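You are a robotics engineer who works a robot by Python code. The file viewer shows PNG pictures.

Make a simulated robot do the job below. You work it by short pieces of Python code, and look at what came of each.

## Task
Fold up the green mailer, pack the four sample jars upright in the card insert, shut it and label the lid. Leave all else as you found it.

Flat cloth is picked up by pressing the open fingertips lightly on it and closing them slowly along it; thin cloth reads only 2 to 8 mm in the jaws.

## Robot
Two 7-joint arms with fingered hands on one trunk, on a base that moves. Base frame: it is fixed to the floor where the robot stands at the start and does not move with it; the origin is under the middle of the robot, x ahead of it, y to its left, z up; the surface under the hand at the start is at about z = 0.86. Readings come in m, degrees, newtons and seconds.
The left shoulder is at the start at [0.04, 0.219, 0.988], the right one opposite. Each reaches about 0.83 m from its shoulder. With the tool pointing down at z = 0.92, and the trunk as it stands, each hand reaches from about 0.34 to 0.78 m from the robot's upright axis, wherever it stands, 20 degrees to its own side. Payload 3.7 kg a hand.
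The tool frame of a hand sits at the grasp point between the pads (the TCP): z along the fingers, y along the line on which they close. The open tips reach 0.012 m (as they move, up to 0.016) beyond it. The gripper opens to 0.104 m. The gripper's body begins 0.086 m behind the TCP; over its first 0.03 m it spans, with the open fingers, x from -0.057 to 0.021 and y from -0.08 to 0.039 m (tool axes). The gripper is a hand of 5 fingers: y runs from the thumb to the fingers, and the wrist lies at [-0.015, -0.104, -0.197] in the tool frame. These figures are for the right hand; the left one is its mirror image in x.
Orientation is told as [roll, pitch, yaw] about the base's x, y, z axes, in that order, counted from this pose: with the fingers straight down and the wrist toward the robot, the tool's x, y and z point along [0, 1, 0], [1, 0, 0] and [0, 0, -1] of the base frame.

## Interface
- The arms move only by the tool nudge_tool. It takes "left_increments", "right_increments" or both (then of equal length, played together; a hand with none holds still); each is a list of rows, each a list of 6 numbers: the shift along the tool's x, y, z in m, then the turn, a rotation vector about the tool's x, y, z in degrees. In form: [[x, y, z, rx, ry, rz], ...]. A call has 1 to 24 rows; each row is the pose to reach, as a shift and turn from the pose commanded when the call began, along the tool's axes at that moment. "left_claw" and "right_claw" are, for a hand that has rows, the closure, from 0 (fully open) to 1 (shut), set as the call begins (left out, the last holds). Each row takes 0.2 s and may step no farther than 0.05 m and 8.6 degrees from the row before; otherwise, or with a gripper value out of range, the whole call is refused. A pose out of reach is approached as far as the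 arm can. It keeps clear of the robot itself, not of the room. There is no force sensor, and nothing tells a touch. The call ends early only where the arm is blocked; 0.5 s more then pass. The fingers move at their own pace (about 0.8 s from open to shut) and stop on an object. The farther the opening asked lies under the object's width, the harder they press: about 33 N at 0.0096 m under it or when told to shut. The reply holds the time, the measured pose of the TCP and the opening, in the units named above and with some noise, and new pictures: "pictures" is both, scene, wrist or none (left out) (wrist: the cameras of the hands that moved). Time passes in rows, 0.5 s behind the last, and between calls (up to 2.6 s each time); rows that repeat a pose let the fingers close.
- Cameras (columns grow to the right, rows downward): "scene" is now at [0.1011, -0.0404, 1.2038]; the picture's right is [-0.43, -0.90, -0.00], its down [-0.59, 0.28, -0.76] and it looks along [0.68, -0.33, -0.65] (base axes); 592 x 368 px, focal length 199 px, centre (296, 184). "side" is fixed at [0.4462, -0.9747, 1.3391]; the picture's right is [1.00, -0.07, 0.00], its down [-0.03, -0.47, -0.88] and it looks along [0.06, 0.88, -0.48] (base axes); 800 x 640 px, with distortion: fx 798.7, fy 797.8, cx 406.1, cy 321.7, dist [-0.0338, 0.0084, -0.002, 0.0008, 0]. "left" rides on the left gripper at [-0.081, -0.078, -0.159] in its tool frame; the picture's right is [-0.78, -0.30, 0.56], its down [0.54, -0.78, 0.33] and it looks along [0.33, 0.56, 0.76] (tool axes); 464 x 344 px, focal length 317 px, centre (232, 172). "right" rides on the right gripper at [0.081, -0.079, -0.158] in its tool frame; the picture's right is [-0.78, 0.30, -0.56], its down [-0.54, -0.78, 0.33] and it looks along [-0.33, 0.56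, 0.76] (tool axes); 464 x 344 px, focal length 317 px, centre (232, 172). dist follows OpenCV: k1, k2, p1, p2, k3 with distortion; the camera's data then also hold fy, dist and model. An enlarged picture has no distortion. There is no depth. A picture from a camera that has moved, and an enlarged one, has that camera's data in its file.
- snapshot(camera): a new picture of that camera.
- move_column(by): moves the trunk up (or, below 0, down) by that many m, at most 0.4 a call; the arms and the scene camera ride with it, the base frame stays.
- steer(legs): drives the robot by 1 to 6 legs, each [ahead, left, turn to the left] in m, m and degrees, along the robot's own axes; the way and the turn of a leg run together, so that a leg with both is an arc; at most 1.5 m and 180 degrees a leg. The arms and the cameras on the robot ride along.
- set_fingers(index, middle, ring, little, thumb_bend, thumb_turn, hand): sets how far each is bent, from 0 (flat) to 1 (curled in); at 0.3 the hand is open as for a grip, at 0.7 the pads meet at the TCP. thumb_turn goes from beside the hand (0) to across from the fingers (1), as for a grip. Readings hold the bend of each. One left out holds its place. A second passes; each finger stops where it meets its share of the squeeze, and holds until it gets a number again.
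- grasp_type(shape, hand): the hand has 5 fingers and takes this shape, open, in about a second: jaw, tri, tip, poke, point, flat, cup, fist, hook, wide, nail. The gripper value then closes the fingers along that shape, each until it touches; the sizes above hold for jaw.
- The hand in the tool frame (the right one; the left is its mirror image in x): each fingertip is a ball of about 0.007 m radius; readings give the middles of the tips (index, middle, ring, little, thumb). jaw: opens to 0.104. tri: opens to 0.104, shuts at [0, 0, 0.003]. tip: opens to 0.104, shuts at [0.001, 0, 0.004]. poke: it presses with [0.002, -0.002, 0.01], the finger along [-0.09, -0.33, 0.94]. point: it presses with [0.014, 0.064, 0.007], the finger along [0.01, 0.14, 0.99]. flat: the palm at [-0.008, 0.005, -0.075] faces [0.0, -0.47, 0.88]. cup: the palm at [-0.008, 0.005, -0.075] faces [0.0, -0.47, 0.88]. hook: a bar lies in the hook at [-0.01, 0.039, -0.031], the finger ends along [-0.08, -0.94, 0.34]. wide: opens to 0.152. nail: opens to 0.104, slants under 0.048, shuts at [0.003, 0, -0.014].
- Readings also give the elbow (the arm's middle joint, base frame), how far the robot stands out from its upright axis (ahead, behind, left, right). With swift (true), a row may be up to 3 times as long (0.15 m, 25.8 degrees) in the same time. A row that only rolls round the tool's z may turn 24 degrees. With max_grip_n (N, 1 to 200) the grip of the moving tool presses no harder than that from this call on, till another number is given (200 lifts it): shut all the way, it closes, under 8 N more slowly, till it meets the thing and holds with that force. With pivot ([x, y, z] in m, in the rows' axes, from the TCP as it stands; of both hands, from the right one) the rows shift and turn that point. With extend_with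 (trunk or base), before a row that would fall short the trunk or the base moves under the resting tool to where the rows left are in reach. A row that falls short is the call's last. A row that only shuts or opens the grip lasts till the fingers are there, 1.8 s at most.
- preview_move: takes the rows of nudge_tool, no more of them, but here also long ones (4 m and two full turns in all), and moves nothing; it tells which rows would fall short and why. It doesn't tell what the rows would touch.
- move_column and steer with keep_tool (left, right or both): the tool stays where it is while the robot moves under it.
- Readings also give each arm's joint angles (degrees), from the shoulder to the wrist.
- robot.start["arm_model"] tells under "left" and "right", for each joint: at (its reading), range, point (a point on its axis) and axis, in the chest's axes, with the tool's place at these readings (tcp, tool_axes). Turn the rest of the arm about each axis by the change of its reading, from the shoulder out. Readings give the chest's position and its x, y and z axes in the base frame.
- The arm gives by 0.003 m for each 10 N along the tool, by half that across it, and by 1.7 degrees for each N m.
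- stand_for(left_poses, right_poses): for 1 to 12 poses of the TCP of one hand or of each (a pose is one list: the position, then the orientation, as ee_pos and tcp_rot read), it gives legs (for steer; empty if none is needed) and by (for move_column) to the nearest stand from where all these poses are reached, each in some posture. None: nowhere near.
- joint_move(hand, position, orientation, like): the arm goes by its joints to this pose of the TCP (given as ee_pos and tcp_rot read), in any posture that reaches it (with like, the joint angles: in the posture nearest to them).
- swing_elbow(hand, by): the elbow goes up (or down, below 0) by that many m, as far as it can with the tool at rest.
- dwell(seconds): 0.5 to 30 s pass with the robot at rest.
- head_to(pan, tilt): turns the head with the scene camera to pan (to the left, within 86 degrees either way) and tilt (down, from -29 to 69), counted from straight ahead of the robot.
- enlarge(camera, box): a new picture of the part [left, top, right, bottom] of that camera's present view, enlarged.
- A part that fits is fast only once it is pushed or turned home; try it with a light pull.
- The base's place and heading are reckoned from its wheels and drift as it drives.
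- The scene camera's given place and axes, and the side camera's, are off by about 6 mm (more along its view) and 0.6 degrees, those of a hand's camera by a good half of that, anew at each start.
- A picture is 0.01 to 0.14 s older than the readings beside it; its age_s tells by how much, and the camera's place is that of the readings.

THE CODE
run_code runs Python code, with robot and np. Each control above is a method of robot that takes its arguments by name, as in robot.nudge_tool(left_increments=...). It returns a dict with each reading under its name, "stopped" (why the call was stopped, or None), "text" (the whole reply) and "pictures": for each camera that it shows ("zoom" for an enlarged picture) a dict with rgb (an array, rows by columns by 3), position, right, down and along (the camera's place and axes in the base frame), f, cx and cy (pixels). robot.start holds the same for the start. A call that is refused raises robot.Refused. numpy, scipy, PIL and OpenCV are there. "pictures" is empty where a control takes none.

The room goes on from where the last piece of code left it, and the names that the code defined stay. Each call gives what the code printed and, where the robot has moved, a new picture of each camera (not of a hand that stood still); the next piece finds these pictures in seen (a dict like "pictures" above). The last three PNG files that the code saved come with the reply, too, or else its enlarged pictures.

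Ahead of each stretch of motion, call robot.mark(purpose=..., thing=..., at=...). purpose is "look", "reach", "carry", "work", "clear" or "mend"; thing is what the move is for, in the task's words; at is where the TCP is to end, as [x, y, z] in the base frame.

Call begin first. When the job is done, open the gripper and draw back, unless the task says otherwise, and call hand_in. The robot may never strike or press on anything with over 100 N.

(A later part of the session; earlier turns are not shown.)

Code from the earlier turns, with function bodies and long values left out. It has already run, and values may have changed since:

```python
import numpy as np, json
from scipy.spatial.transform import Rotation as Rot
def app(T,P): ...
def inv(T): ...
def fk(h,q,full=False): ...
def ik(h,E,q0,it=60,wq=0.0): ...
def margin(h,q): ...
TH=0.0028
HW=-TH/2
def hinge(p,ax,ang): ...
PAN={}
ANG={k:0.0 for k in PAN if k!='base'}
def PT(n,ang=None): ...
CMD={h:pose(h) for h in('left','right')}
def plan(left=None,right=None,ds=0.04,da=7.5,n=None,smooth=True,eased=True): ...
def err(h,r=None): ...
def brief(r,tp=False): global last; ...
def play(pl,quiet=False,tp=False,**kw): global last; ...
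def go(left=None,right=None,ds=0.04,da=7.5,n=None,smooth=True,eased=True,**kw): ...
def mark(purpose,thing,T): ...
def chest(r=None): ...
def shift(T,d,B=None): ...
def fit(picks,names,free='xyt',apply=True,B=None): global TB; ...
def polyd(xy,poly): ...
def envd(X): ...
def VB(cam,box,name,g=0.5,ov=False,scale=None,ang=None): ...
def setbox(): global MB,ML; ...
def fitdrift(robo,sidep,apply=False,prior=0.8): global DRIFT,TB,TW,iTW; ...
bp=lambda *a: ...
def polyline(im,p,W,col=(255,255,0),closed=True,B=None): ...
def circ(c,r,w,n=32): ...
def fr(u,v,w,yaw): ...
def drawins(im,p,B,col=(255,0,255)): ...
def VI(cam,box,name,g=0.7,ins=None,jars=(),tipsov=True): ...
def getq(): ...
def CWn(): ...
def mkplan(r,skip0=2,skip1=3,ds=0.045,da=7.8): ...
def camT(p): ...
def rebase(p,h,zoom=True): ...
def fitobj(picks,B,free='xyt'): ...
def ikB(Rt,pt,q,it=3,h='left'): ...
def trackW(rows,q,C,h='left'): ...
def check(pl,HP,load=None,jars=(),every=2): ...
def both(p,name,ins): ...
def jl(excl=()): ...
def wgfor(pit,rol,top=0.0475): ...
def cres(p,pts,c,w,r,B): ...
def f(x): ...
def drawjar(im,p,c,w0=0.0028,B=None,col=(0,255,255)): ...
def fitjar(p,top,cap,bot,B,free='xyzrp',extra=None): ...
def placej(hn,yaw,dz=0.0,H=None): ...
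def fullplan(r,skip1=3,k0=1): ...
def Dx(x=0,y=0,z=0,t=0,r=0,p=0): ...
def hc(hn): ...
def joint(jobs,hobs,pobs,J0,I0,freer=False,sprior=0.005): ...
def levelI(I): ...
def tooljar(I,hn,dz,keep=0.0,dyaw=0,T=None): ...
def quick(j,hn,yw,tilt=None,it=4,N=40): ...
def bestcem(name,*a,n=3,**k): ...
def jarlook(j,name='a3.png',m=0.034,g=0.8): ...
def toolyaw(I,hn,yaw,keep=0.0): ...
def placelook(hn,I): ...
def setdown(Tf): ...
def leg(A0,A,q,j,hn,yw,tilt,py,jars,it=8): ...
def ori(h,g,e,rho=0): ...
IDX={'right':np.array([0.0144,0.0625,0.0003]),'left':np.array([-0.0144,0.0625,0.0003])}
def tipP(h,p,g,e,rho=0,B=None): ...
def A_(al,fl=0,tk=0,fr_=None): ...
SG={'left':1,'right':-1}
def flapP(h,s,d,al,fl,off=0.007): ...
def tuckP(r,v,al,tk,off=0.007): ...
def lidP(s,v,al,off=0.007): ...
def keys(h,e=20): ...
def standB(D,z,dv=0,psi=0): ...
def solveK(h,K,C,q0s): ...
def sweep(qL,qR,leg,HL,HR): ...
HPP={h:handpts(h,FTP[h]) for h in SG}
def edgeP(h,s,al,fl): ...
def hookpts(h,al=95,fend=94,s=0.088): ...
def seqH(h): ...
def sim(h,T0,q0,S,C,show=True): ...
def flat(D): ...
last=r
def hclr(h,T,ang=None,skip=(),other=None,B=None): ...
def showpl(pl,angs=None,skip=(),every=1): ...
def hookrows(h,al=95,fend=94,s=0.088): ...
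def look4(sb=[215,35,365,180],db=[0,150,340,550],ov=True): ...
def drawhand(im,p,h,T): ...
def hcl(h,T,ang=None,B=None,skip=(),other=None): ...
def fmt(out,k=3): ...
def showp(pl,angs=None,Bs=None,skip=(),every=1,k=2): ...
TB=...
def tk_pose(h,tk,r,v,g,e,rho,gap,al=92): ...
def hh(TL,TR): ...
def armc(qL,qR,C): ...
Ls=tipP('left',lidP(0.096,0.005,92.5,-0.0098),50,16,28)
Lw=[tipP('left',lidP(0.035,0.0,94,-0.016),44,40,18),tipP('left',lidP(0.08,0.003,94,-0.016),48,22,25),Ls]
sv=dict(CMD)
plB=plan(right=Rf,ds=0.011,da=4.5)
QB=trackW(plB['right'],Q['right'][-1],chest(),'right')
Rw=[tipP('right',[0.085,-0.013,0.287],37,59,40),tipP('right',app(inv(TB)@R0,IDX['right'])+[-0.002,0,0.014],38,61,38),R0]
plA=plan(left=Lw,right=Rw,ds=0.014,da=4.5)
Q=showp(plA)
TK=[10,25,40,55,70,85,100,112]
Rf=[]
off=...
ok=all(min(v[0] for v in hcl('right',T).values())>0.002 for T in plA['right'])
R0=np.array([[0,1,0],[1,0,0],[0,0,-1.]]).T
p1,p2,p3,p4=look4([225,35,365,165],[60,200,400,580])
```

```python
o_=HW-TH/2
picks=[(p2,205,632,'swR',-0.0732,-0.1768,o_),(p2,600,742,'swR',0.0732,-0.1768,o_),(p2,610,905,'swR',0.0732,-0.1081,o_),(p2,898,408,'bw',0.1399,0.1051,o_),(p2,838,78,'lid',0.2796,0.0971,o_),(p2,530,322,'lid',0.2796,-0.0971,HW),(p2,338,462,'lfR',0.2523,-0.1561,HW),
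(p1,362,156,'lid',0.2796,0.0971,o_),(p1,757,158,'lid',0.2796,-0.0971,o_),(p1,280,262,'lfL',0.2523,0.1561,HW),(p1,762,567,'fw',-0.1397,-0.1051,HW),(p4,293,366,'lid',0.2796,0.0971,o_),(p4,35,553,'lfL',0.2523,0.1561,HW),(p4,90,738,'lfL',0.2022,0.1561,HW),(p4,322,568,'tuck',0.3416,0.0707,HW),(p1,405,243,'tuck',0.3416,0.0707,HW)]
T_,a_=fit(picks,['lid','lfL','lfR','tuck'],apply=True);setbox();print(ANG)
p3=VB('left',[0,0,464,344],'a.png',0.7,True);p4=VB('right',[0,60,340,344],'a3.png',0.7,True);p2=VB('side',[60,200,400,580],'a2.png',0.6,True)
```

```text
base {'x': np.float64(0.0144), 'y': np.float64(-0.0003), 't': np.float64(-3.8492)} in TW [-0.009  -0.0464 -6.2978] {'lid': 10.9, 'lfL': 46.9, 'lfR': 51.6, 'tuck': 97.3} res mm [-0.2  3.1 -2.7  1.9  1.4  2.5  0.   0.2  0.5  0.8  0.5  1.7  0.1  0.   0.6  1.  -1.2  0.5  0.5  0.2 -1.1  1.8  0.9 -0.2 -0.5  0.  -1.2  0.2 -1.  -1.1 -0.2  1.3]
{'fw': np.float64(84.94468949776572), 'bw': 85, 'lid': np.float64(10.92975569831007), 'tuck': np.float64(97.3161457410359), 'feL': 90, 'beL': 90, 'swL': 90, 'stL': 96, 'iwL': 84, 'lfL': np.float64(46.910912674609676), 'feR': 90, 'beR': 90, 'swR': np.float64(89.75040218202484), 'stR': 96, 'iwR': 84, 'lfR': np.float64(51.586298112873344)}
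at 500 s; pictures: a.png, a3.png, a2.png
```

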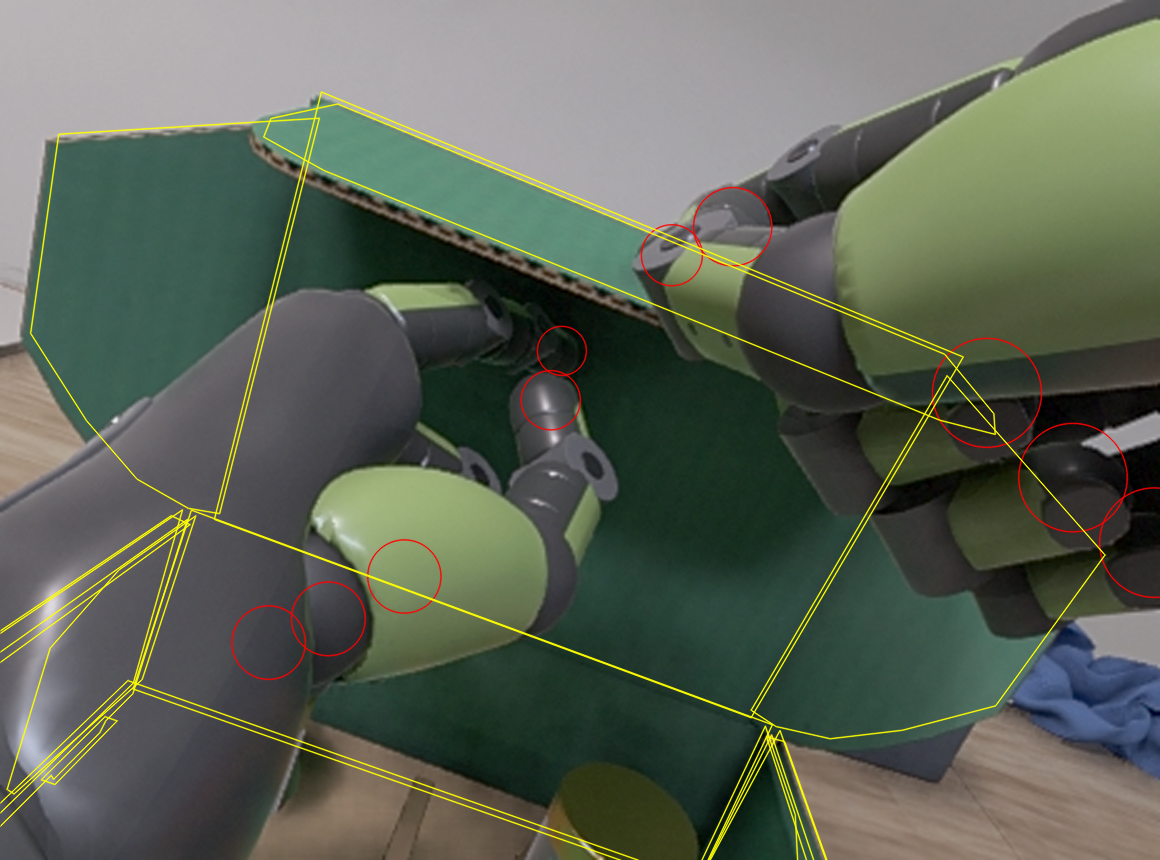

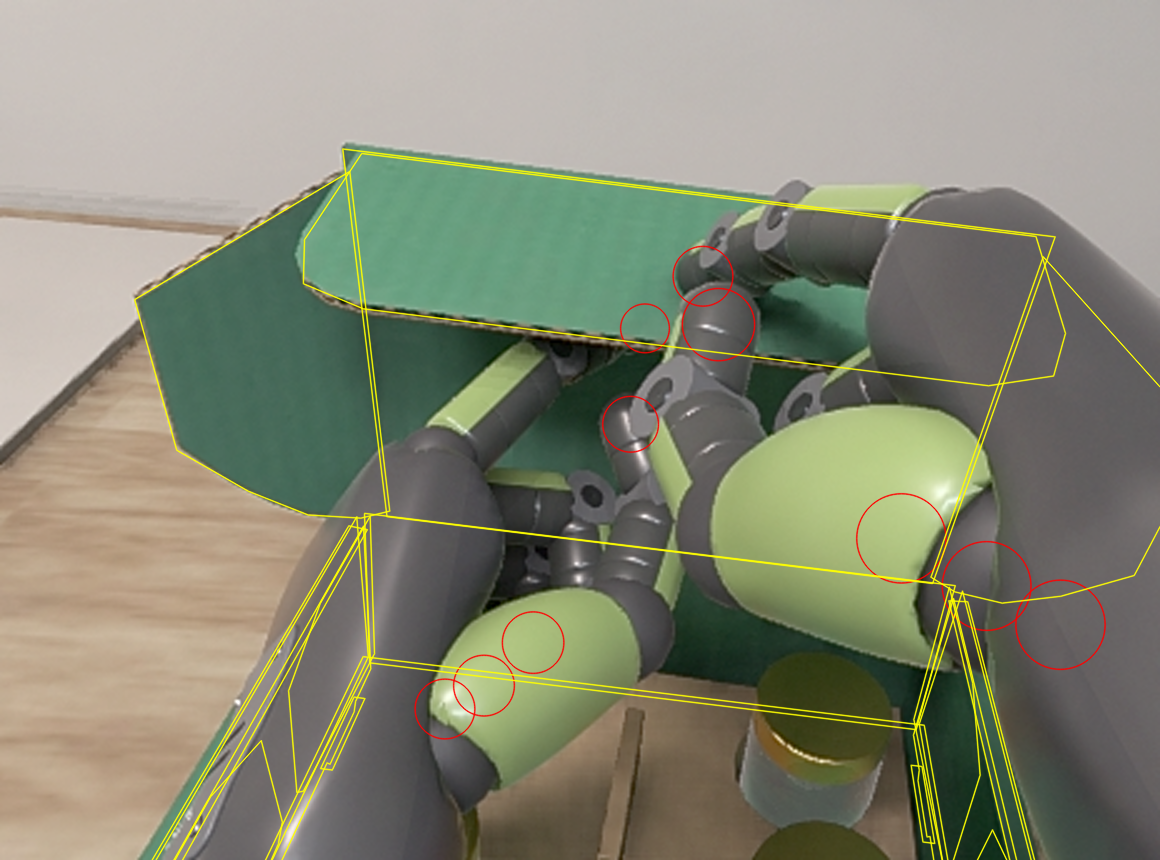

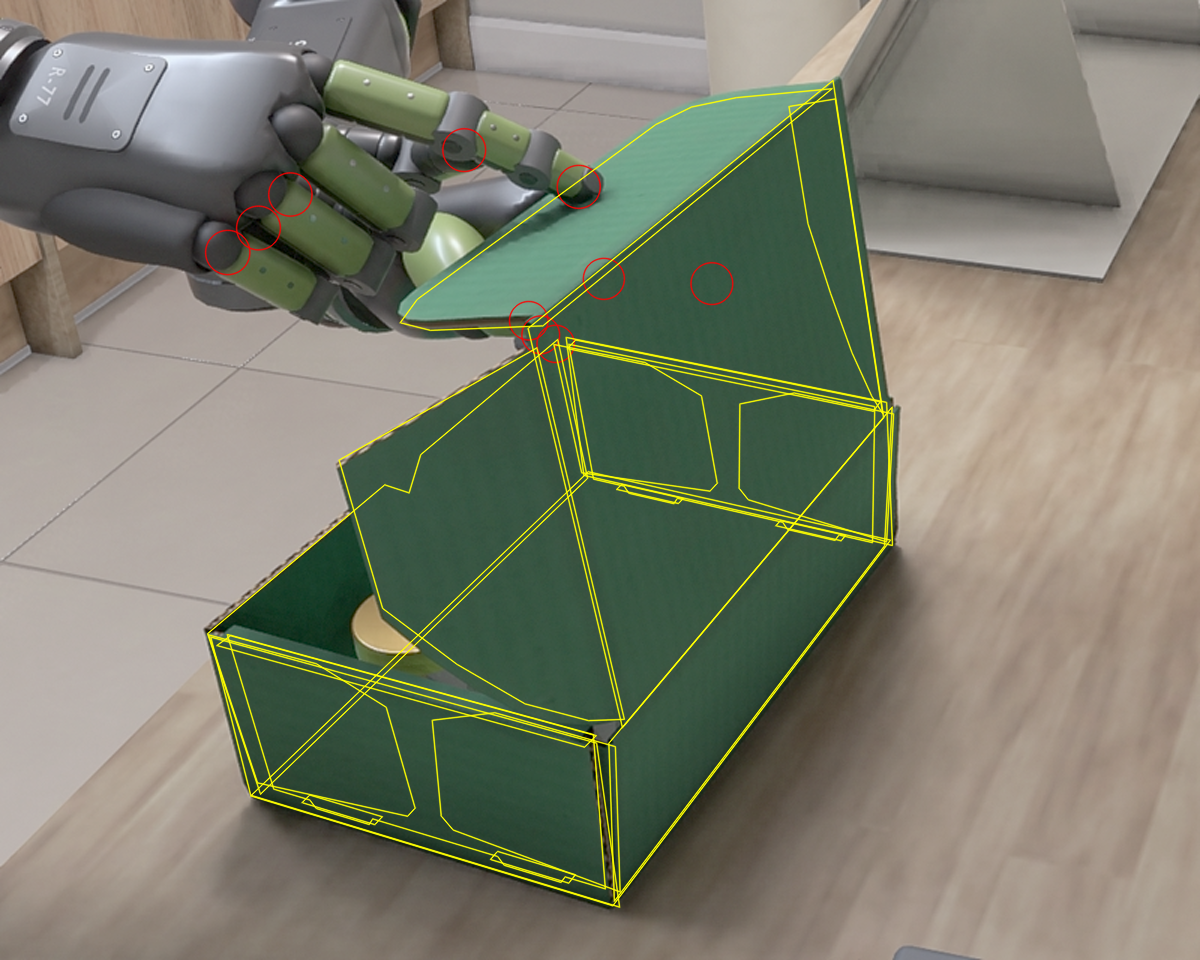

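```python
print(fmt(hcl('left',CMD['left'],A_(84,47,109),None,['index3'])))
HG=np.array([0.0777,0,0.0665])
def Bl(al,B=None):
    return (TB if B is None else B)@hinge(HG,(0,-1,0),90-al)
print(np.round(app(inv(TB)@Bl(47),HG+[0,0,0.1]),4),np.round(lidP(0.1,0,47,-0.0014),4))
def only(h,names): return [n for n in set(HPP[h][2]) if n not in names]
def sd(h,T,panel,ang,names):
    Pp,R_,N_=HPP[h];k=np.isin(N_,names);L=app(inv(TB@PT(panel,ang)),app(T,Pp[k]))
    d=np.hypot(polyd(L[:,:2],PAN[panel]['poly']),np.maximum(0,abs(L[:,2]-HW)-TH/2))-R_[k];return d.min(),L[d.argmin()],N_[k][d.argmin()]
def corner(h,g,e,rho,s,fl=94,gl=0.0):
    f='lfL' if h=='left' else 'lfR';ang=A_(90,fl,50);n=0.03;v=0.13
    mk=lambda n,v: tipP(h,[HG[0]+n,SG[h]*v,HG[2]+s],g,e,rho)
    while sd(h,mk(n,v),f,ang,['thumb1','thumb2','thumb3','middle1','middle2'])[0]>0.002: v-=0.001
    for it in range(4):
        n+=gl-min(sd(h,mk(n,v),'lid',ang,['index1','index2','index3'])[0],sd(h,mk(n,v),f,ang,['index1','index2','index3'])[0])
        v-=sd(h,mk(n,v),f,ang,['thumb1','thumb2','thumb3','middle1','middle2'])[0]-0.001
    c=sd(h,mk(n,v),f,ang,['thumb1','thumb2','thumb3','middle1','middle2'])
    return inv(TB)@mk(n,v),n,v,c
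C=chest();qs={h:np.array(last[h+'_joint angles']) for h in SG}
for g,e,rho,s in[(84,25,0,0.1),(88,25,0,0.1),(92,25,0,0.1),(88,33,0,0.1),(88,25,10,0.1),(88,25,-10,0.1),(88,18,0,0.1),(92,33,0,0.1),(88,25,0,0.11)]:
    L,n,v,c=corner('left',g,e,rho,s);print((g,e,rho,s),'n %.4f v %.4f contact %s s %.3f d %.3f'%(n,v,c[2],c[1][0]-0.1399,abs(c[1][1])-0.0971))
    for h in SG:
        L=corner(h,g,e,rho,s)[0];Tpre=shift(Bl(88)@L,[0,SG[h]*0.06,0])
        o=sim(h,CMD[h],qs[h],[('pre',Tpre)]+[(str(a),Bl(a)@L) for a in(88,68,47)],C,False)
        print('   ',h[0],'mg',[round(x[2]) for x in o],'J6',[round(x[1][5]) for x in o],np.round(o[-1][1]).astype(int),'pre',fmt(hcl(h,Tpre,A_(88,47,50)),2),'| 47:',fmt(hcl(h,Bl(47)@L,A_(47,94,50),None,['index2','index3','thumb3']),4))
```

```text
tuck:index1+4 lid:index2+14 fw:palm+29
[0.0095 0.     0.1396] [0.0095 0.     0.1397]
(84, 25, 0, 0.1) n 0.0138 v 0.0859 contact thumb3 s 0.115 d 0.019
    l mg [16, 17, 26, 57] J6 [25, 17, 7, 19] [ 48  40 -55  80  12  19  93] pre lfL:thumb2+21 lid:index3+43 | 47: lfL:thumb2+4 lid:index1+17 table:wrist+21 swL:ring2+24
    r mg [42, 49, 49, 43] J6 [-50, -48, -28, -22] [ 30  20 -20  85 107 -22 -28] pre lfR:thumb2+21 lid:index3+43 | 47: lfR:thumb2+4 lid:index1+17 swR:ring2+23 stR:ring2+24
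(88, 25, 0, 0.1) n 0.0136 v 0.0837 contact thumb3 s 0.115 d 0.018
    l mg [15, 15, 23, 57] J6 [32, 24, 14, 23] [ 56  42 -65  77  19  23  91] pre lfL:thumb2+23 card:wrist+34 | 47: lfL:thumb2+6 lid:index1+15 swL:ring2+27 stL:ring2+28
    r mg [42, 49, 49, 42] J6 [-53, -50, -33, -29] [ 32  19 -17  84 103 -29 -26] pre lfR:thumb2+23 lid:index3+41 | 47: lfR:thumb2+6 lid:index1+15 swR:ring2+27 stR:ring2+28
(92, 25, 0, 0.1) n 0.0129 v 0.0816 contact thumb3 s 0.115 d 0.017
    l mg [14, 14, 20, 51] J6 [40, 31, 20, 27] [ 63  44 -75  75  22  27  91] pre card:wrist+22 lfL:thumb2+25 | 47: lfL:thumb2+7 lid:index1+14 tuck:index1+28 swL:ring2+31
    r mg [42, 48, 49, 42] J6 [-57, -52, -38, -35] [ 34  19 -16  82 102 -35 -26] pre lfR:thumb2+25 lid:index3+39 | 47: lfR:thumb2+7 lid:index1+14 tuck:index1+28 swR:ring2+31
(88, 33, 0, 0.1) n 0.0130 v 0.0859 contact thumb3 s 0.118 d 0.018
    l mg [6, 7, 13, 53] J6 [31, 23, 6, 11] [ 52  44 -59  85   9  11  94] pre lfL:thumb2+23 lid:index3+43 | 47: lfL:thumb2+6 lid:index1+15 tuck:index1+25 stL:middle2+33
    r mg [42, 49, 50, 53] J6 [-58, -56, -37, -9] [ 38  34 -38  91  90  -9  -1] pre lfR:thumb2+23 lid:index3+43 | 47: lfR:thumb2+6 lid:index1+15 tuck:index1+25 stR:middle2+33
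(88, 25, 10, 0.1) n 0.0140 v 0.0814 contact thumb3 s 0.110 d 0.018
    l mg [17, 16, 22, 54] J6 [36, 27, 22, 34] [ 53  37 -57  68   3  34  94] pre card:wrist+13 lfL:thumb2+25 | 47: lfL:thumb2+7 lid:index1+14 table:wrist+16 card:wrist+22
    r mg [42, 50, 49, 37] J6 [-48, -43, -32, -40] [ 34  14 -12  75 112 -40 -48] pre lfR:thumb2+25 lid:index3+39 | 47: lfR:thumb2+7 lid:index1+14 table:wrist+17 stR:thumb1+26
(88, 25, -10, 0.1) n 0.0128 v 0.0859 contact thumb3 s 0.120 d 0.017
    l mg [0, 1, 8, 51] J6 [33, 25, 7, 11] [ 55  45 -64  86  22  11  96] pre lfL:thumb2+23 lid:index3+43 | 47: lfL:thumb2+4 lid:index1+17 swL:ring2+27 stL:ring2+27
    r mg [41, 46, 47, 50] J6 [-61, -59, -40, -16] [ 34  29 -30  91  87 -16   9] pre lfR:thumb2+23 lid:index3+43 | 47: lfR:thumb2+4 lid:index1+17 swR:ring2+27 stR:ring2+27
(88, 18, 0, 0.1) n 0.0139 v 0.0821 contact thumb3 s 0.112 d 0.018
    l mg [14, 14, 22, 54] J6 [33, 25, 20, 33] [ 57  39 -67  70  19  33  95] pre card:wrist+22 lfL:thumb2+23 | 47: lfL:thumb2+5 table:wrist+12 lid:index1+15 swL:ring2+21
    r mg [42, 48, 47, 36] J6 [-49, -45, -33, -39] [ 32  13 -10  77 109 -39 -34] pre lfR:thumb2+23 lid:index3+40 | 47: lfR:thumb2+5 table:wrist+15 lid:index1+15 swR:ring2+21
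(92, 33, 0, 0.1) n 0.0127 v 0.0838 contact thumb3 s 0.118 d 0.017
    l mg [9, 9, 14, 45] J6 [38, 30, 13, 15] [ 60  46 -70  83  17  15  90] pre lfL:thumb2+25 card:wrist+37 | 47: lfL:thumb2+7 lid:index1+14 tuck:index1+24 stL:middle2+36
    r mg [42, 48, 49, 51] J6 [-60, -57, -39, -22] [ 35  28 -27  89  91 -22 -11] pre lfR:thumb2+25 lid:index3+41 | 47: lfR:thumb2+7 lid:index1+14 tuck:index1+24 stR:middle2+36
(88, 25, 0, 0.11) n 0.0136 v 0.0837 contact thumb3 s 0.125 d 0.018
    l mg [15, 15, 22, 57] J6 [33, 24, 13, 21] [ 56  44 -65  80  20  21  90] pre lfL:thumb2+25 card:wrist+40 | 47: lfL:thumb2+6 lid:index1+15 tuck:index1+23 swL:ring2+32
    r mg [42, 48, 49, 44] J6 [-54, -51, -34, -27] [ 31  21 -19  86 102 -27 -23] pre lfR:thumb2+25 lid:index3+41 | 47: lfR:thumb2+6 lid:index1+15 tuck:index1+23 swR:ring2+32
at 500 s; pictures: none, as the robot has not moved
```

```python
if 'HPP0' not in globals():
    HPP0={h:tuple(np.copy(x) for x in HPP[h]) for h in HPP}
for h in HPP:
    Pp,R_,N_=[np.copy(x) for x in HPP0[h]]
    i2=np.where(N_=='thumb2')[0];i3=np.where(N_=='thumb3')[0]
    Pp[i2,2]+=np.linspace(0,0.002,len(i2));Pp[i3,2]+=np.linspace(0.002,0,len(i3));HPP[h]=(Pp,R_,N_)
for g,e,rho,s in[(76,22,0,0.1),(80,22,0,0.1),(84,22,0,0.1),(80,30,0,0.1),(80,15,0,0.1),(80,22,-12,0.1),(80,22,12,0.1),(76,22,12,0.1),(74,25,20,0.1)]:
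  for fl in (86,94):
    L,n,v,c=corner('right',g,e,rho,s,fl);print((g,e,rho,s),fl,'n %.4f v %.4f contact %s s %.3f d %.3f'%(n,v,c[2],c[1][0]-0.1399,abs(c[1][1])-0.0971),fmt(hcl('right',Bl(47)@L,A_(47,fl,50),None,['index2','index3','thumb3','thumb2','index1']),4))
```

```text
(76, 22, 0, 0.1) 86 n 0.0079 v 0.0984 contact thumb2 s 0.111 d 0.051 lfR:middle1+17 table:wrist+18 swR:middle2+19 stR:middle2+19
(76, 22, 0, 0.1) 94 n 0.0118 v 0.0917 contact thumb2 s 0.111 d 0.045 swR:ring2+14 stR:ring2+15 lfR:middle1+16 table:wrist+17
(80, 22, 0, 0.1) 86 n 0.0097 v 0.0942 contact thumb2 s 0.111 d 0.048 lfR:middle1+16 table:wrist+19 stR:middle2+22 swR:middle2+22
(80, 22, 0, 0.1) 94 n 0.0133 v 0.0878 contact thumb2 s 0.111 d 0.043 lfR:middle1+15 swR:ring2+17 stR:ring2+18 table:wrist+19
(84, 22, 0, 0.1) 86 n 0.0110 v 0.0901 contact thumb2 s 0.111 d 0.045 lfR:middle1+16 table:wrist+21 swR:ring2+24 stR:middle2+24
(84, 22, 0, 0.1) 94 n 0.0141 v 0.0852 contact thumb3 s 0.114 d 0.019 lfR:middle1+16 swR:ring2+21 stR:ring2+21 table:wrist+22
(80, 30, 0, 0.1) 86 n 0.0092 v 0.0960 contact thumb2 s 0.115 d 0.048 lfR:thumb1+18 stR:middle2+27 swR:middle2+27 fw:thumb1+34
(80, 30, 0, 0.1) 94 n 0.0124 v 0.0896 contact thumb2 s 0.115 d 0.043 lfR:thumb1+18 swR:ring2+23 stR:ring2+24 fw:thumb1+34
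(80, 15, 0, 0.1) 86 n 0.0104 v 0.0930 contact thumb2 s 0.108 d 0.048 table:wrist-4 lfR:middle1+14 swR:ring2+17 stR:middle2+17
(80, 15, 0, 0.1) 94 n 0.0140 v 0.0867 contact thumb2 s 0.108 d 0.042 table:wrist-4 swR:ring2+12 stR:ring2+12 lfR:middle1+13
(80, 22, -12, 0.1) 86 n 0.0087 v 0.0969 contact thumb2 s 0.121 d 0.047 lfR:middle1+15 swR:ring2+21 stR:ring2+21 fw:thumb1+37
(80, 22, -12, 0.1) 94 n 0.0114 v 0.0912 contact thumb2 s 0.121 d 0.043 lfR:middle1+15 swR:ring2+17 stR:ring2+18 lid:middle1+37
(80, 22, 12, 0.1) 86 n 0.0116 v 0.0897 contact thumb2 s 0.101 d 0.046 table:wrist-9 lfR:middle1+17 swR:thumb1+18 stR:thumb1+18
(80, 22, 12, 0.1) 94 n 0.0150 v 0.0851 contact thumb3 s 0.107 d 0.020 table:wrist-8 lfR:middle1+16 stR:thumb1+17 swR:thumb1+17
(76, 22, 12, 0.1) 86 n 0.0104 v 0.0939 contact thumb2 s 0.101 d 0.048 table:wrist-12 swR:thumb1+15 stR:thumb1+15 lfR:middle1+17
(76, 22, 12, 0.1) 94 n 0.0146 v 0.0876 contact thumb2 s 0.101 d 0.043 table:wrist-12 stR:thumb1+13 swR:thumb1+14 lfR:middle1+16
(74, 25, 20, 0.1) 86 n 0.0115 v 0.0925 contact thumb2 s 0.096 d 0.047 table:wrist-20 swR:thumb1+13 stR:thumb1+13 lfR:thumb1+17
(74, 25, 20, 0.1) 94 n 0.0153 v 0.0873 contact thumb3 s 0.105 d 0.021 table:wrist-19 stR:thumb1+11 swR:thumb1+12 lfR:middle1+18
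at 500 s; pictures: none, as the robot has not moved
```

```python
GC,EC,SC=81,26,0.10
LC={h:corner(h,GC,EC,0,SC,93)[0] for h in SG}
tipof=lambda h,T: app(inv(TB)@T,IDX[h])
print({h:np.round(app(LC[h],IDX[h]),4) for h in SG},{h:np.round(tipof(h,CMD[h]),3) for h in SG})
PRE={h:shift(Bl(88)@LC[h],[0.004,SG[h]*0.052,0]) for h in SG}
Rw=[tipP('right',[0.008,-0.015,0.222],46,46,36),tipP('right',[-0.008,-0.08,0.228],55,42,26),tipP('right',[0.005,-0.148,0.195],66,35,14),tipP('right',[0.045,-0.156,0.172],76,29,5),PRE['right']]
for e1,e2,r1 in[(22,26,15),(35,40,20),(35,45,30),(30,42,10),(40,50,20)]:
    Lw=[tipP('left',[0.04,0.015,0.158],50,20,27),tipP('left',[0.002,0.075,0.158],52,e1,r1+3),tipP('left',[0.005,0.148,0.168],64,e2,r1),tipP('left',[0.045,0.156,0.169],76,(e2+26)/2,r1/3),PRE['left']]
    pl=plan(left=Lw,right=Rw,ds=0.02,da=6)
    Q=trackW(pl['left']+[Bl(88)@LC['left']]*2+[Bl(a)@LC['left'] for a in np.linspace(88,47,12)],qs['left'],C,'left');N=len(pl['left'])
    print(e1,e2,r1,N,'J6',np.round(Q[:,5]).astype(int).tolist(),'mg',round(min(margin('left',q).min() for q in Q)),np.round(Q[N-1]).astype(int),np.round(Q[-1]).astype(int))
print([j['range'] for j in robot.start['arm_model']['left']['joints']] if 'joints' in robot.start['arm_model']['left'] else robot.start['arm_model']['left'])
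```

```text
{'left': array([0.0904, 0.0884, 0.1665]), 'right': array([ 0.0904, -0.0884,  0.1665])} {'left': array([0.059, 0.009, 0.163]), 'right': array([ 0.023, -0.005,  0.198])}
22 26 15 15 J6 [-47, -46, -48, -48, -48, -44, -37, -29, -22, -15, -3, 11, 16, 19, 21, 12, 12, 12, 8, 5, 3, 1, 1, 2, 3, 5, 8, 11, 15] mg 9 [ 113   37 -138   71   39   21  146] [ 44  38 -50  82  15  15  88]
35 40 20 16 J6 [-47, -46, -48, -49, -49, -48, -42, -35, -28, -23, -16, -3, -4, -22, -24, -25, -17, -17, -17, -12, -8, -5, -3, -2, -4, -7, -12, -16, -20, -25] mg 17 [ 85  45 -85  71 125 -25  31] [ 31  23 -20  82 117 -25 -34]
35 45 30 17 J6 [-47, -46, -45, -44, -42, -39, -33, -26, -19, -13, -7, -1, 8, 14, 19, 23, 25, 16, 16, 16, 12, 8, 4, 2, 2, 2, 4, 7, 11, 15, 19] mg 0 [ 117   33 -147   71   54   25  136] [ 52  42 -64  82  44  19  66]
30 42 10 16 J6 [-47, -46, -49, -52, -54, -53, -49, -44, -40, -37, -31, -23, -22, -23, -25, -26, -18, -18, -18, -14, -10, -6, -3, -2, -4, -8, -12, -16, -21, -25] mg 21 [ 83  45 -82  71 122 -26  33] [ 31  22 -19  82 117 -25 -34]
40 50 20 17 J6 [-47, -46, -48, -49, -50, -50, -46, -41, -36, -33, -30, -25, -22, -22, -23, -24, -25, -17, -17, -17, -12, -8, -5, -3, -2, -4, -7, -12, -16, -20, -25] mg 21 [ 85  45 -85  71 125 -25  31] [ 31  23 -20  82 117 -25 -34]
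{'at': [133.49, 20.68, -84.13, 91.89, -83.62, 97.91, -107.95], 'range': [[-66.0, 170.0], [-23.0, 147.0], [-147.0, 147.0], [2.0, 144.0], [-164.0, 164.0], [-115.0, 115.0], [-172.0, 172.0]], 'point': [[0.0392, 0.1521, 0.0004], [0.0392, 0.2206, 0.0003], [0.1038, 0.2543, 0.0616], [0.2581, 0.3143, 0.2109], [0.2869, 0.2326, 0.2517], [0.3191, 0.0452, 0.3106], [0.3523, 0.0451, 0.2668]], 'axis': [[0.0, -1.0, 0.0015], [-0.6888, 0.0011, 0.725], [-0.6783, -0.3541, -0.6439], [0.7113, -0.0967, -0.6962], [-0.1619, 0.9414, -0.2961], [0.7588, 0.3105, 0.5726], [-0.6027, 0.0012, 0.798]], 'slides': [False, False, False, False, False, False, False], 'tcp': [0.4238, 0.0298, 0.1136], 'tool_axes': [[-0.0012, 1.0, -0.0025], [1.0, 0.0012, 0.0011], [0.0011, -0.0025, -1.0]]}
at 500 s; pictures: none, as the robot has not moved
```

```python
def swingq(h,q,T,by,C):
    q=np.array(q,float);z=lambda q: app(C,fk(h,q,True)[1][3])[2];zt=z(q)+by;E=inv(C)@T
    for it in range(60):
        if abs(z(q)-zt)<0.002: break
        J=np.zeros((6,7));T0=fk(h,q)
        for j in range(7):
            d=np.zeros(7);d[j]=0.05;T1=fk(h,q+d);J[:3,j]=T1[:3,3]-T0[:3,3];J[3:,j]=Rot.from_matrix(T1[:3,:3]@T0[:3,:3].T).as_rotvec()
        nv=np.linalg.svd(J)[2][-1];g=(z(q+nv)-z(q));q=q+nv*np.clip((zt-z(q))/g,-3,3);q,e=ik(h,E,q,10)
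    return q
tipsq=lambda h:[Bl(88)@LC[h]]*2+[Bl(a)@LC[h] for a in np.linspace(88,47,12)]
for by in(-0.08,-0.12,-0.16):
  q1=swingq('left',qs['left'],CMD['left'],by,C)
  for e1,e2,r1 in[(22,26,12),(26,34,10)]:
    Lw=[tipP('left',[0.04,0.015,0.158],50,18,26),tipP('left',[0.002,0.075,0.158],53,e1,r1+6),tipP('left',[0.005,0.148,0.168],65,e2,r1),tipP('left',[0.045,0.156,0.169],76,(e2+26)/2,r1/3),PRE['left']]
    pl=plan(left=Lw,right=Rw,ds=0.02,da=6)
    Q=trackW(pl['left']+tipsq('left'),q1,C,'left');N=len(pl['left'])
    print(by,np.round(q1).astype(int),e1,e2,r1,N,'J6',np.round(Q[:,5]).astype(int).tolist(),'mg',round(min(margin('left',q).min() for q in Q)),np.round(Q[N-1]).astype(int),np.round(Q[-1]).astype(int))
Q=trackW(pl['right']+tipsq('right'),qs['right'],C,'right');print('R J6',np.round(Q[:,5]).astype(int).tolist(),'mg',round(min(margin('right',q).min() for q in Q)),np.round(Q[N-1]).astype(int),np.round(Q[-1]).astype(int))
```

```text
-0.08 [ 49  20 -55  92 -24 -39 127] 22 26 12 15 J6 [-40, -40, -43, -45, -46, -43, -38, -33, -27, -23, -16, -19, -23, -26, -28, -20, -20, -20, -16, -11, -7, -4, -3, -4, -8, -13, -17, -21, -25] mg 32 [ 81  45 -78  71 118 -28  34] [ 31  22 -19  82 116 -25 -34]
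-0.08 [ 49  20 -55  92 -24 -39 127] 26 34 10 16 J6 [-40, -40, -44, -47, -50, -50, -47, -43, -40, -37, -33, -30, -30, -31, -33, -33, -28, -28, -28, -24, -19, -15, -11, -7, -5, -8, -13, -17, -21, -26] mg 31 [ 73  43 -64  71 105 -33  39] [ 31  22 -19  82 116 -26 -34]
-0.12 [ 41  13 -41  92 -20 -35 109] 22 26 12 15 J6 [-36, -38, -41, -44, -46, -45, -41, -37, -33, -30, -28, -31, -34, -36, -37, -32, -32, -32, -28, -24, -20, -16, -12, -9, -10, -13, -17, -21, -26] mg 32 [ 70  41 -57  71  99 -37  40] [ 31  22 -19  82 116 -26 -34]
-0.12 [ 41  13 -41  92 -20 -35 109] 26 34 10 16 J6 [-36, -38, -43, -47, -51, -53, -51, -49, -47, -46, -43, -41, -42, -42, -43, -43, -39, -39, -39, -35, -31, -27, -23, -19, -16, -14, -15, -18, -22, -26] mg 31 [ 64  38 -45  71  91 -43  41] [ 31  21 -17  82 114 -26 -33]
-0.16 [ 30  -8 -15  92  -2 -29  60] 22 26 12 15 J6 [-32, -37, -42, -46, -51, -54, -56, -57, -59, -61, -63, -65, -65, -64, -64, -62, -62, -62, -59, -56, -53, -50, -46, -43, -41, -39, -37, -37, -39] mg 17 [ 54  20 -10  71  65 -64  36] [ 29  10  -3  82  96 -39 -27]
-0.16 [ 30  -8 -15  92  -2 -29  60] 26 34 10 16 J6 [-32, -37, -43, -50, -56, -61, -64, -67, -70, -72, -74, -73, -72, -70, -69, -68, -66, -66, -66, -64, -61, -58, -55, -52, -49, -46, -44, -43, -42, -43] mg 17 [ 53  15  -3  71  60 -68  33] [ 29   6   2  82  91 -43 -27]
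R J6 [-74, -79, -80, -80, -79, -77, -74, -70, -66, -63, -59, -56, -54, -53, -53, -52, -51, -51, -51, -48, -44, -40, -36, -32, -27, -22, -15, -7, 7, 16] mg 30 [ 53  28 -25  80  67 -52  51] [ 49  40 -63  87  72  16  34]
at 500 s; pictures: none, as the robot has not moved
```

```python
def RW(e1,e2,r1,r2,g1=55,g2=66): return [tipP('right',[0.008,-0.015,0.222],46,46,(38+r1)/2),tipP('right',[-0.008,-0.08,0.228],g1,e1,r1),tipP('right',[0.005,-0.148,0.195],g2,e2,r2),tipP('right',[0.045,-0.156,0.172],76,(e2+26)/2,r2/3),PRE['right']]
for a in[(42,35,26,14),(46,44,15,0),(50,50,15,0),(46,44,5,-10),(46,44,15,0,60,75),(50,50,10,-10,62,78),(40,35,10,-5,60,75)]:
    pl=plan(right=RW(*a),ds=0.02,da=6);N=len(pl['right'])
    Q=trackW(pl['right']+tipsq('right'),qs['right'],C,'right');print(a,N,'J6',np.round(Q[N-1:,5]).astype(int).tolist(),'mg',round(min(margin('right',q).min() for q in Q)),np.round(Q[N-1]).astype(int),np.round(Q[-1]).astype(int))
for by in(-0.03,-0.05,-0.07):
    q1=swingq('right',qs['right'],CMD['right'],by,C);pl=plan(right=RW(42,35,26,14),ds=0.02,da=6);N=len(pl['right'])
    Q=trackW(pl['right']+tipsq('right'),q1,C,'right');print(by,np.round(q1),N,'J6',np.round(Q[N-1:,5]).astype(int).tolist(),'mg',round(min(margin('right',q).min() for q in Q)),np.round(Q[N-1]).astype(int),np.round(Q[-1]).astype(int))
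```

```text
(42, 35, 26, 14) 15 J6 [-53, -52, -52, -52, -48, -45, -41, -37, -32, -27, -22, -16, -8, 6, 16] mg 30 [ 53  27 -25  80  66 -53  51] [ 50  40 -63  87  73  16  34]
(46, 44, 15, 0) 16 J6 [-59, -57, -57, -57, -54, -51, -47, -43, -39, -34, -29, -24, -19, -16, -19] mg 23 [ 51  22 -16  80  61 -59  47] [ 28  18 -19  87 102 -19 -24]
(50, 50, 15, 0) 16 J6 [-59, -58, -58, -58, -54, -51, -47, -43, -39, -34, -30, -24, -19, -16, -19] mg 19 [ 51  21 -15  80  61 -59  47] [ 28  18 -19  87 101 -19 -24]
(46, 44, 5, -10) 17 J6 [-60, -59, -59, -59, -55, -52, -48, -44, -40, -36, -31, -26, -21, -18, -20] mg 14 [ 51  20 -14  80  60 -60  47] [ 28  17 -18  87 100 -20 -23]
(46, 44, 15, 0, 60, 75) 16 J6 [-59, -57, -57, -57, -54, -51, -47, -43, -39, -34, -29, -24, -19, -16, -19] mg 25 [ 51  22 -16  80  61 -59  47] [ 28  18 -19  87 102 -19 -24]
(50, 50, 10, -10, 62, 78) 17 J6 [-60, -58, -58, -58, -55, -52, -48, -44, -40, -35, -31, -26, -21, -18, -20] mg 19 [ 51  21 -14  80  60 -60  47] [ 28  17 -18  87 100 -20 -24]
(40, 35, 10, -5, 60, 75) 17 J6 [-59, -58, -58, -58, -54, -51, -47, -43, -39, -35, -30, -25, -19, -16, -20] mg 25 [ 51  21 -15  80  61 -59  47] [ 28  18 -19  87 101 -20 -24]
-0.03 [ 53.  11. -39. 103.   9. -73.  68.] 15 J6 [-61, -59, -59, -59, -56, -52, -49, -45, -41, -36, -32, -27, -22, -19, -21] mg 30 [ 50  20 -13  80  59 -61  46] [ 28  16 -17  87  99 -21 -23]
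-0.05 [ 49.   4. -31. 103.   5. -74.  59.] 15 J6 [-67, -65, -65, -65, -62, -59, -55, -52, -48, -44, -40, -36, -33, -30, -30] mg 25 [ 49  12  -3  80  52 -67  41] [ 26   9  -7  87  89 -30 -22]
-0.07 [ 43.  -7. -21. 103.  -0. -75.  46.] 15 J6 [-75, -71, -71, -71, -69, -66, -62, -59, -56, -52, -49, -46, -43, -41, -40] mg 15 [ 50   3   9  80  43 -75  34] [ 26  -1   4  87  80 -40 -23]
at 500 s; pictures: none, as the robot has not moved
```

```python
def fore(h,q,C):
    J=fk(h,q,True)[1];X=app(C,np.array([J[3]+(J[5]-J[3])*t for t in np.linspace(0,1,20)]));d=envd(X)
    return 'forearm table %+.0f card %+.0f'%(1e3*(d['table'].min()-0.045),1e3*(d['card'].min()-0.045))
q1=swingq('left',qs['left'],CMD['left'],-0.14,C)
Lw=[tipP('left',[0.04,0.015,0.158],50,18,26),tipP('left',[0.002,0.075,0.158],53,24,18),tipP('left',[0.005,0.148,0.168],65,30,10),tipP('left',[0.045,0.156,0.169],76,28,3),PRE['left']]
Rw=RW(40,35,12,-3,59,73)
pl=plan(left=Lw,right=Rw,ds=0.02,da=6);N=len(pl['left'])
for e in (26,31):
  LC={h:corner(h,GC,e,0,SC,93)[0] for h in SG}
  for h,q in(('left',q1),('right',qs['right'])):
    Q=trackW(pl[h]+tipsq(h),q,C,h);print(e,h,np.round(Q[N-1:,5]).astype(int).tolist(),round(min(margin(h,x).min() for x in Q)),fore(h,Q[N-1],C),'|',fore(h,Q[-1],C),fmt(hcl(h,Bl(47)@LC[h],A_(47,93,46),None,['index2','index3','thumb3','thumb2','index1']),4),np.round(app(LC[h],IDX[h]),4))
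angs=[A_(np.interp(i,[0,3],[84,88]),48,np.interp(i,[0,4],[97,46])) for i in range(N)]
Q=showp(pl,angs)
```

```text
26 left [-49, -46, -46, -46, -42, -38, -35, -31, -27, -24, -21, -20, -21, -24, -28] 31 forearm table +137 card +63 | forearm table +15 card +67 lfL:middle1+17 table:wrist+17 swL:ring2+22 stL:ring2+22 [0.0904 0.0884 0.1665]
26 right [-59, -57, -57, -57, -54, -50, -46, -42, -38, -34, -29, -24, -18, -15, -19] 26 forearm table +145 card +609 | forearm table +35 card +544 lfR:middle1+17 swR:ring2+21 stR:ring2+22 table:wrist+32 [ 0.0904 -0.0884  0.1665]
31 left [-49, -49, -49, -49, -45, -41, -37, -33, -29, -24, -19, -14, -8, -12, -18] 31 forearm table +137 card +63 | forearm table +29 card +81 lfL:thumb1+18 swL:ring2+25 stL:ring2+26 table:wrist+29 [0.0899 0.0896 0.1665]
31 right [-59, -61, -61, -61, -57, -54, -50, -46, -42, -37, -32, -27, -20, -13, -2] 26 forearm table +145 card +609 | forearm table +51 card +542 lfR:thumb1+18 swR:ring2+25 stR:ring2+26 fw:thumb1+35 [ 0.0899 -0.0896  0.1665]
0 l [0.051 0.011 0.161] mg20 J6 -47 lid:index3+8 tuck:index1+17 | r [ 0.02  -0.005  0.204] mg38 J6 -75 tuck:index3+0 lid:index3+34 | 
1 l [0.038 0.017 0.158] mg22 J6 -46 lid:index3+23 fw:palm+31 | r [ 0.014 -0.009  0.216] mg32 J6 -83 tuck:index3+1 lid:index3+44 | 
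2 l [0.025 0.029 0.157] mg23 J6 -47 stL:palm+31 swL:palm+32 | r [ 0.008 -0.015  0.222] mg26 J6 -89 tuck:index3-6 lid:index3+55 | 
3 l [0.014 0.044 0.157] mg25 J6 -48 fw:little2+31 stL:palm+33 | r [ 0.001 -0.025  0.226] mg26 J6 -89 tuck:index3+12 lid:index3+66 | 
4 l [0.005 0.06  0.157] mg26 J6 -48 stL:little1+34 fw:little2+35 | r [-0.005 -0.047  0.228] mg26 J6 -89 tuck:index3+29 lid:index3+73 | 
5 l [0.002 0.077 0.158] mg28 J6 -46 stL:little1+37 swL:little1+38 | r [-0.009 -0.071  0.229] mg28 J6 -87 tuck:index3+31 lid:index3+76 | 
6 l [0.002 0.095 0.16 ] mg30 J6 -41 lfL:index3+41 stL:little2+47 | r [-0.006 -0.091  0.226] mg29 J6 -86 tuck:index3+33 lfR:index3+64 | 
7 l [0.002 0.115 0.162] mg33 J6 -35 lfL:index3+27 swL:little2+63 | r [-0.002 -0.112  0.218] mg31 J6 -84 tuck:index3+41 lfR:index3+49 | 
8 l [0.002 0.133 0.165] mg34 J6 -29 lfL:index3+20 lid:index3+71 | r [ 0.001 -0.132  0.208] mg33 J6 -82 lfR:index3+34 tuck:index3+54 | 
9 l [0.004 0.145 0.167] mg36 J6 -24 lfL:index3+20 lid:index3+77 | r [ 0.004 -0.146  0.197] mg34 J6 -81 lfR:index3+26 tuck:index3+67 | 
10 l [0.012 0.151 0.169] mg41 J6 -16 lfL:index3+16 lid:index3+74 | r [ 0.013 -0.153  0.188] mg39 J6 -76 lfR:index3+19 tuck:index3+73 | 
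11 l [0.033 0.156 0.17 ] mg18 J6 -0 lfL:index3+11 lid:index3+63 | r [ 0.032 -0.157  0.177] mg44 J6 -71 lfR:index3+12 lid:index3+65 | 
12 l [0.053 0.156 0.169] mg2 J6 14 lfL:index3+21 lid:index3+55 | r [ 0.051 -0.155  0.171] mg49 J6 -66 lfR:index3+19 lid:index3+54 | 
13 l [0.071 0.151 0.168] mg1 J6 19 lfL:thumb3+23 lid:index3+47 | r [ 0.069 -0.15   0.168] mg48 J6 -62 lfR:thumb3+20 lid:index3+46 | 
14 l [0.084 0.144 0.168] mg1 J6 23 lfL:thumb2+15 lid:index3+41 | r [ 0.084 -0.144  0.167] mg46 J6 -60 lfR:thumb2+15 lid:index3+41 | 
15 l [0.091 0.14  0.167] mg1 J6 24 lfL:thumb2+12 lid:index3+39 | r [ 0.091 -0.14   0.167] mg45 J6 -59 lfR:thumb2+12 lid:index3+39 | 
{'left': array([ 116,   33, -146,   71,   53,   24,  137]), 'right': array([ 51,  22, -16,  80,  61, -59,  48])}
at 500 s; pictures: none, as the robot has not moved
```

```python
EC=27;LC={h:corner(h,GC,EC,0,SC,93)[0] for h in SG};PRE={h:shift(Bl(88)@LC[h],[0.004,SG[h]*0.052,0]) for h in SG}
Lw[-1]=PRE['left'];Rw=RW(40,35,12,-3,59,73)
mark('reach','side flaps of the lid',PRE['left'])
r=robot.swing_elbow(hand='left',by=-0.14);brief(r)
pl=plan(left=Lw,right=Rw,ds=0.02,da=6);N=len(pl['left']);C=chest()
Q={h:trackW(pl[h]+tipsq(h),np.array(last[h+'_joint angles']),C,h) for h in SG}
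for h in SG: print(h,np.round(Q[h][:,5]).astype(int).tolist(),round(min(margin(h,x).min() for x in Q[h])),fore(h,Q[h][-1],C))
if abs(Q['left'][:N,5]).min()>20 and np.abs(err('left')[0]).max()<6:
    play(pl);ANG.update(A_(88,48,46));p1,p2,p3,p4=look4([215,30,375,170],[40,160,420,580])
```

```text
t=501.8 stop=None chest z 1.102
 left [ 0.0134 -0.0159  0.1243] rpy [-72.1 -26.7  35.6] err(mm,deg) [-2.  -0.1  1.8] [-0.1  0.1  0. ] gap 0.0960 point q [ 36.   7. -32.  93. -15. -33.  94.] elb [-0.42  0.22 -0.01]
 right [-0.035  -0.0036  0.165 ] rpy [ 37.5 -25.7 -12.6] err(mm,deg) [-3.4  1.2  1.6] [ 0.1 -0.4  0.3] gap 0.0000 point q [ 59.  16. -47. 104.  12. -72.  77.] elb [-0.33 -0.32  0.09]
left [-34, -37, -41, -45, -48, -50, -50, -49, -48, -47, -46, -46, -47, -48, -49, -49, -46, -46, -46, -42, -39, -35, -31, -27, -23, -19, -18, -19, -22, -26] 32 forearm table +17 card +69
right [-75, -83, -89, -89, -89, -88, -86, -84, -82, -81, -77, -71, -67, -63, -60, -59, -58, -58, -58, -55, -51, -47, -43, -39, -35, -30, -24, -18, -12, -15] 26 forearm table +39 card +544
t=505.4 stop=None chest z 1.102
 left [0.0271 0.1374 0.1512] rpy [-63.4  -1.9   9. ] err(mm,deg) [-1.3 -0.1 -0.8] [-0.1  0.1 -0.1] gap 0.0960 point q [ 60.  33. -33.  72.  82. -50.  42.] elb [-0.38  0.36  0.12]
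 right [ 0.0269 -0.1347  0.1544] rpy [63.3 -1.9 -9. ] err(mm,deg) [-1.5  2.9  2.4] [-0.   0.1 -0. ] gap 0.0000 point q [ 52.  24. -20.  81.  61. -58.  51.] elb [-0.35 -0.37  0.08]
at 505 s; pictures: scene, right, left, side, a3.png, a1.png, a2.png
```

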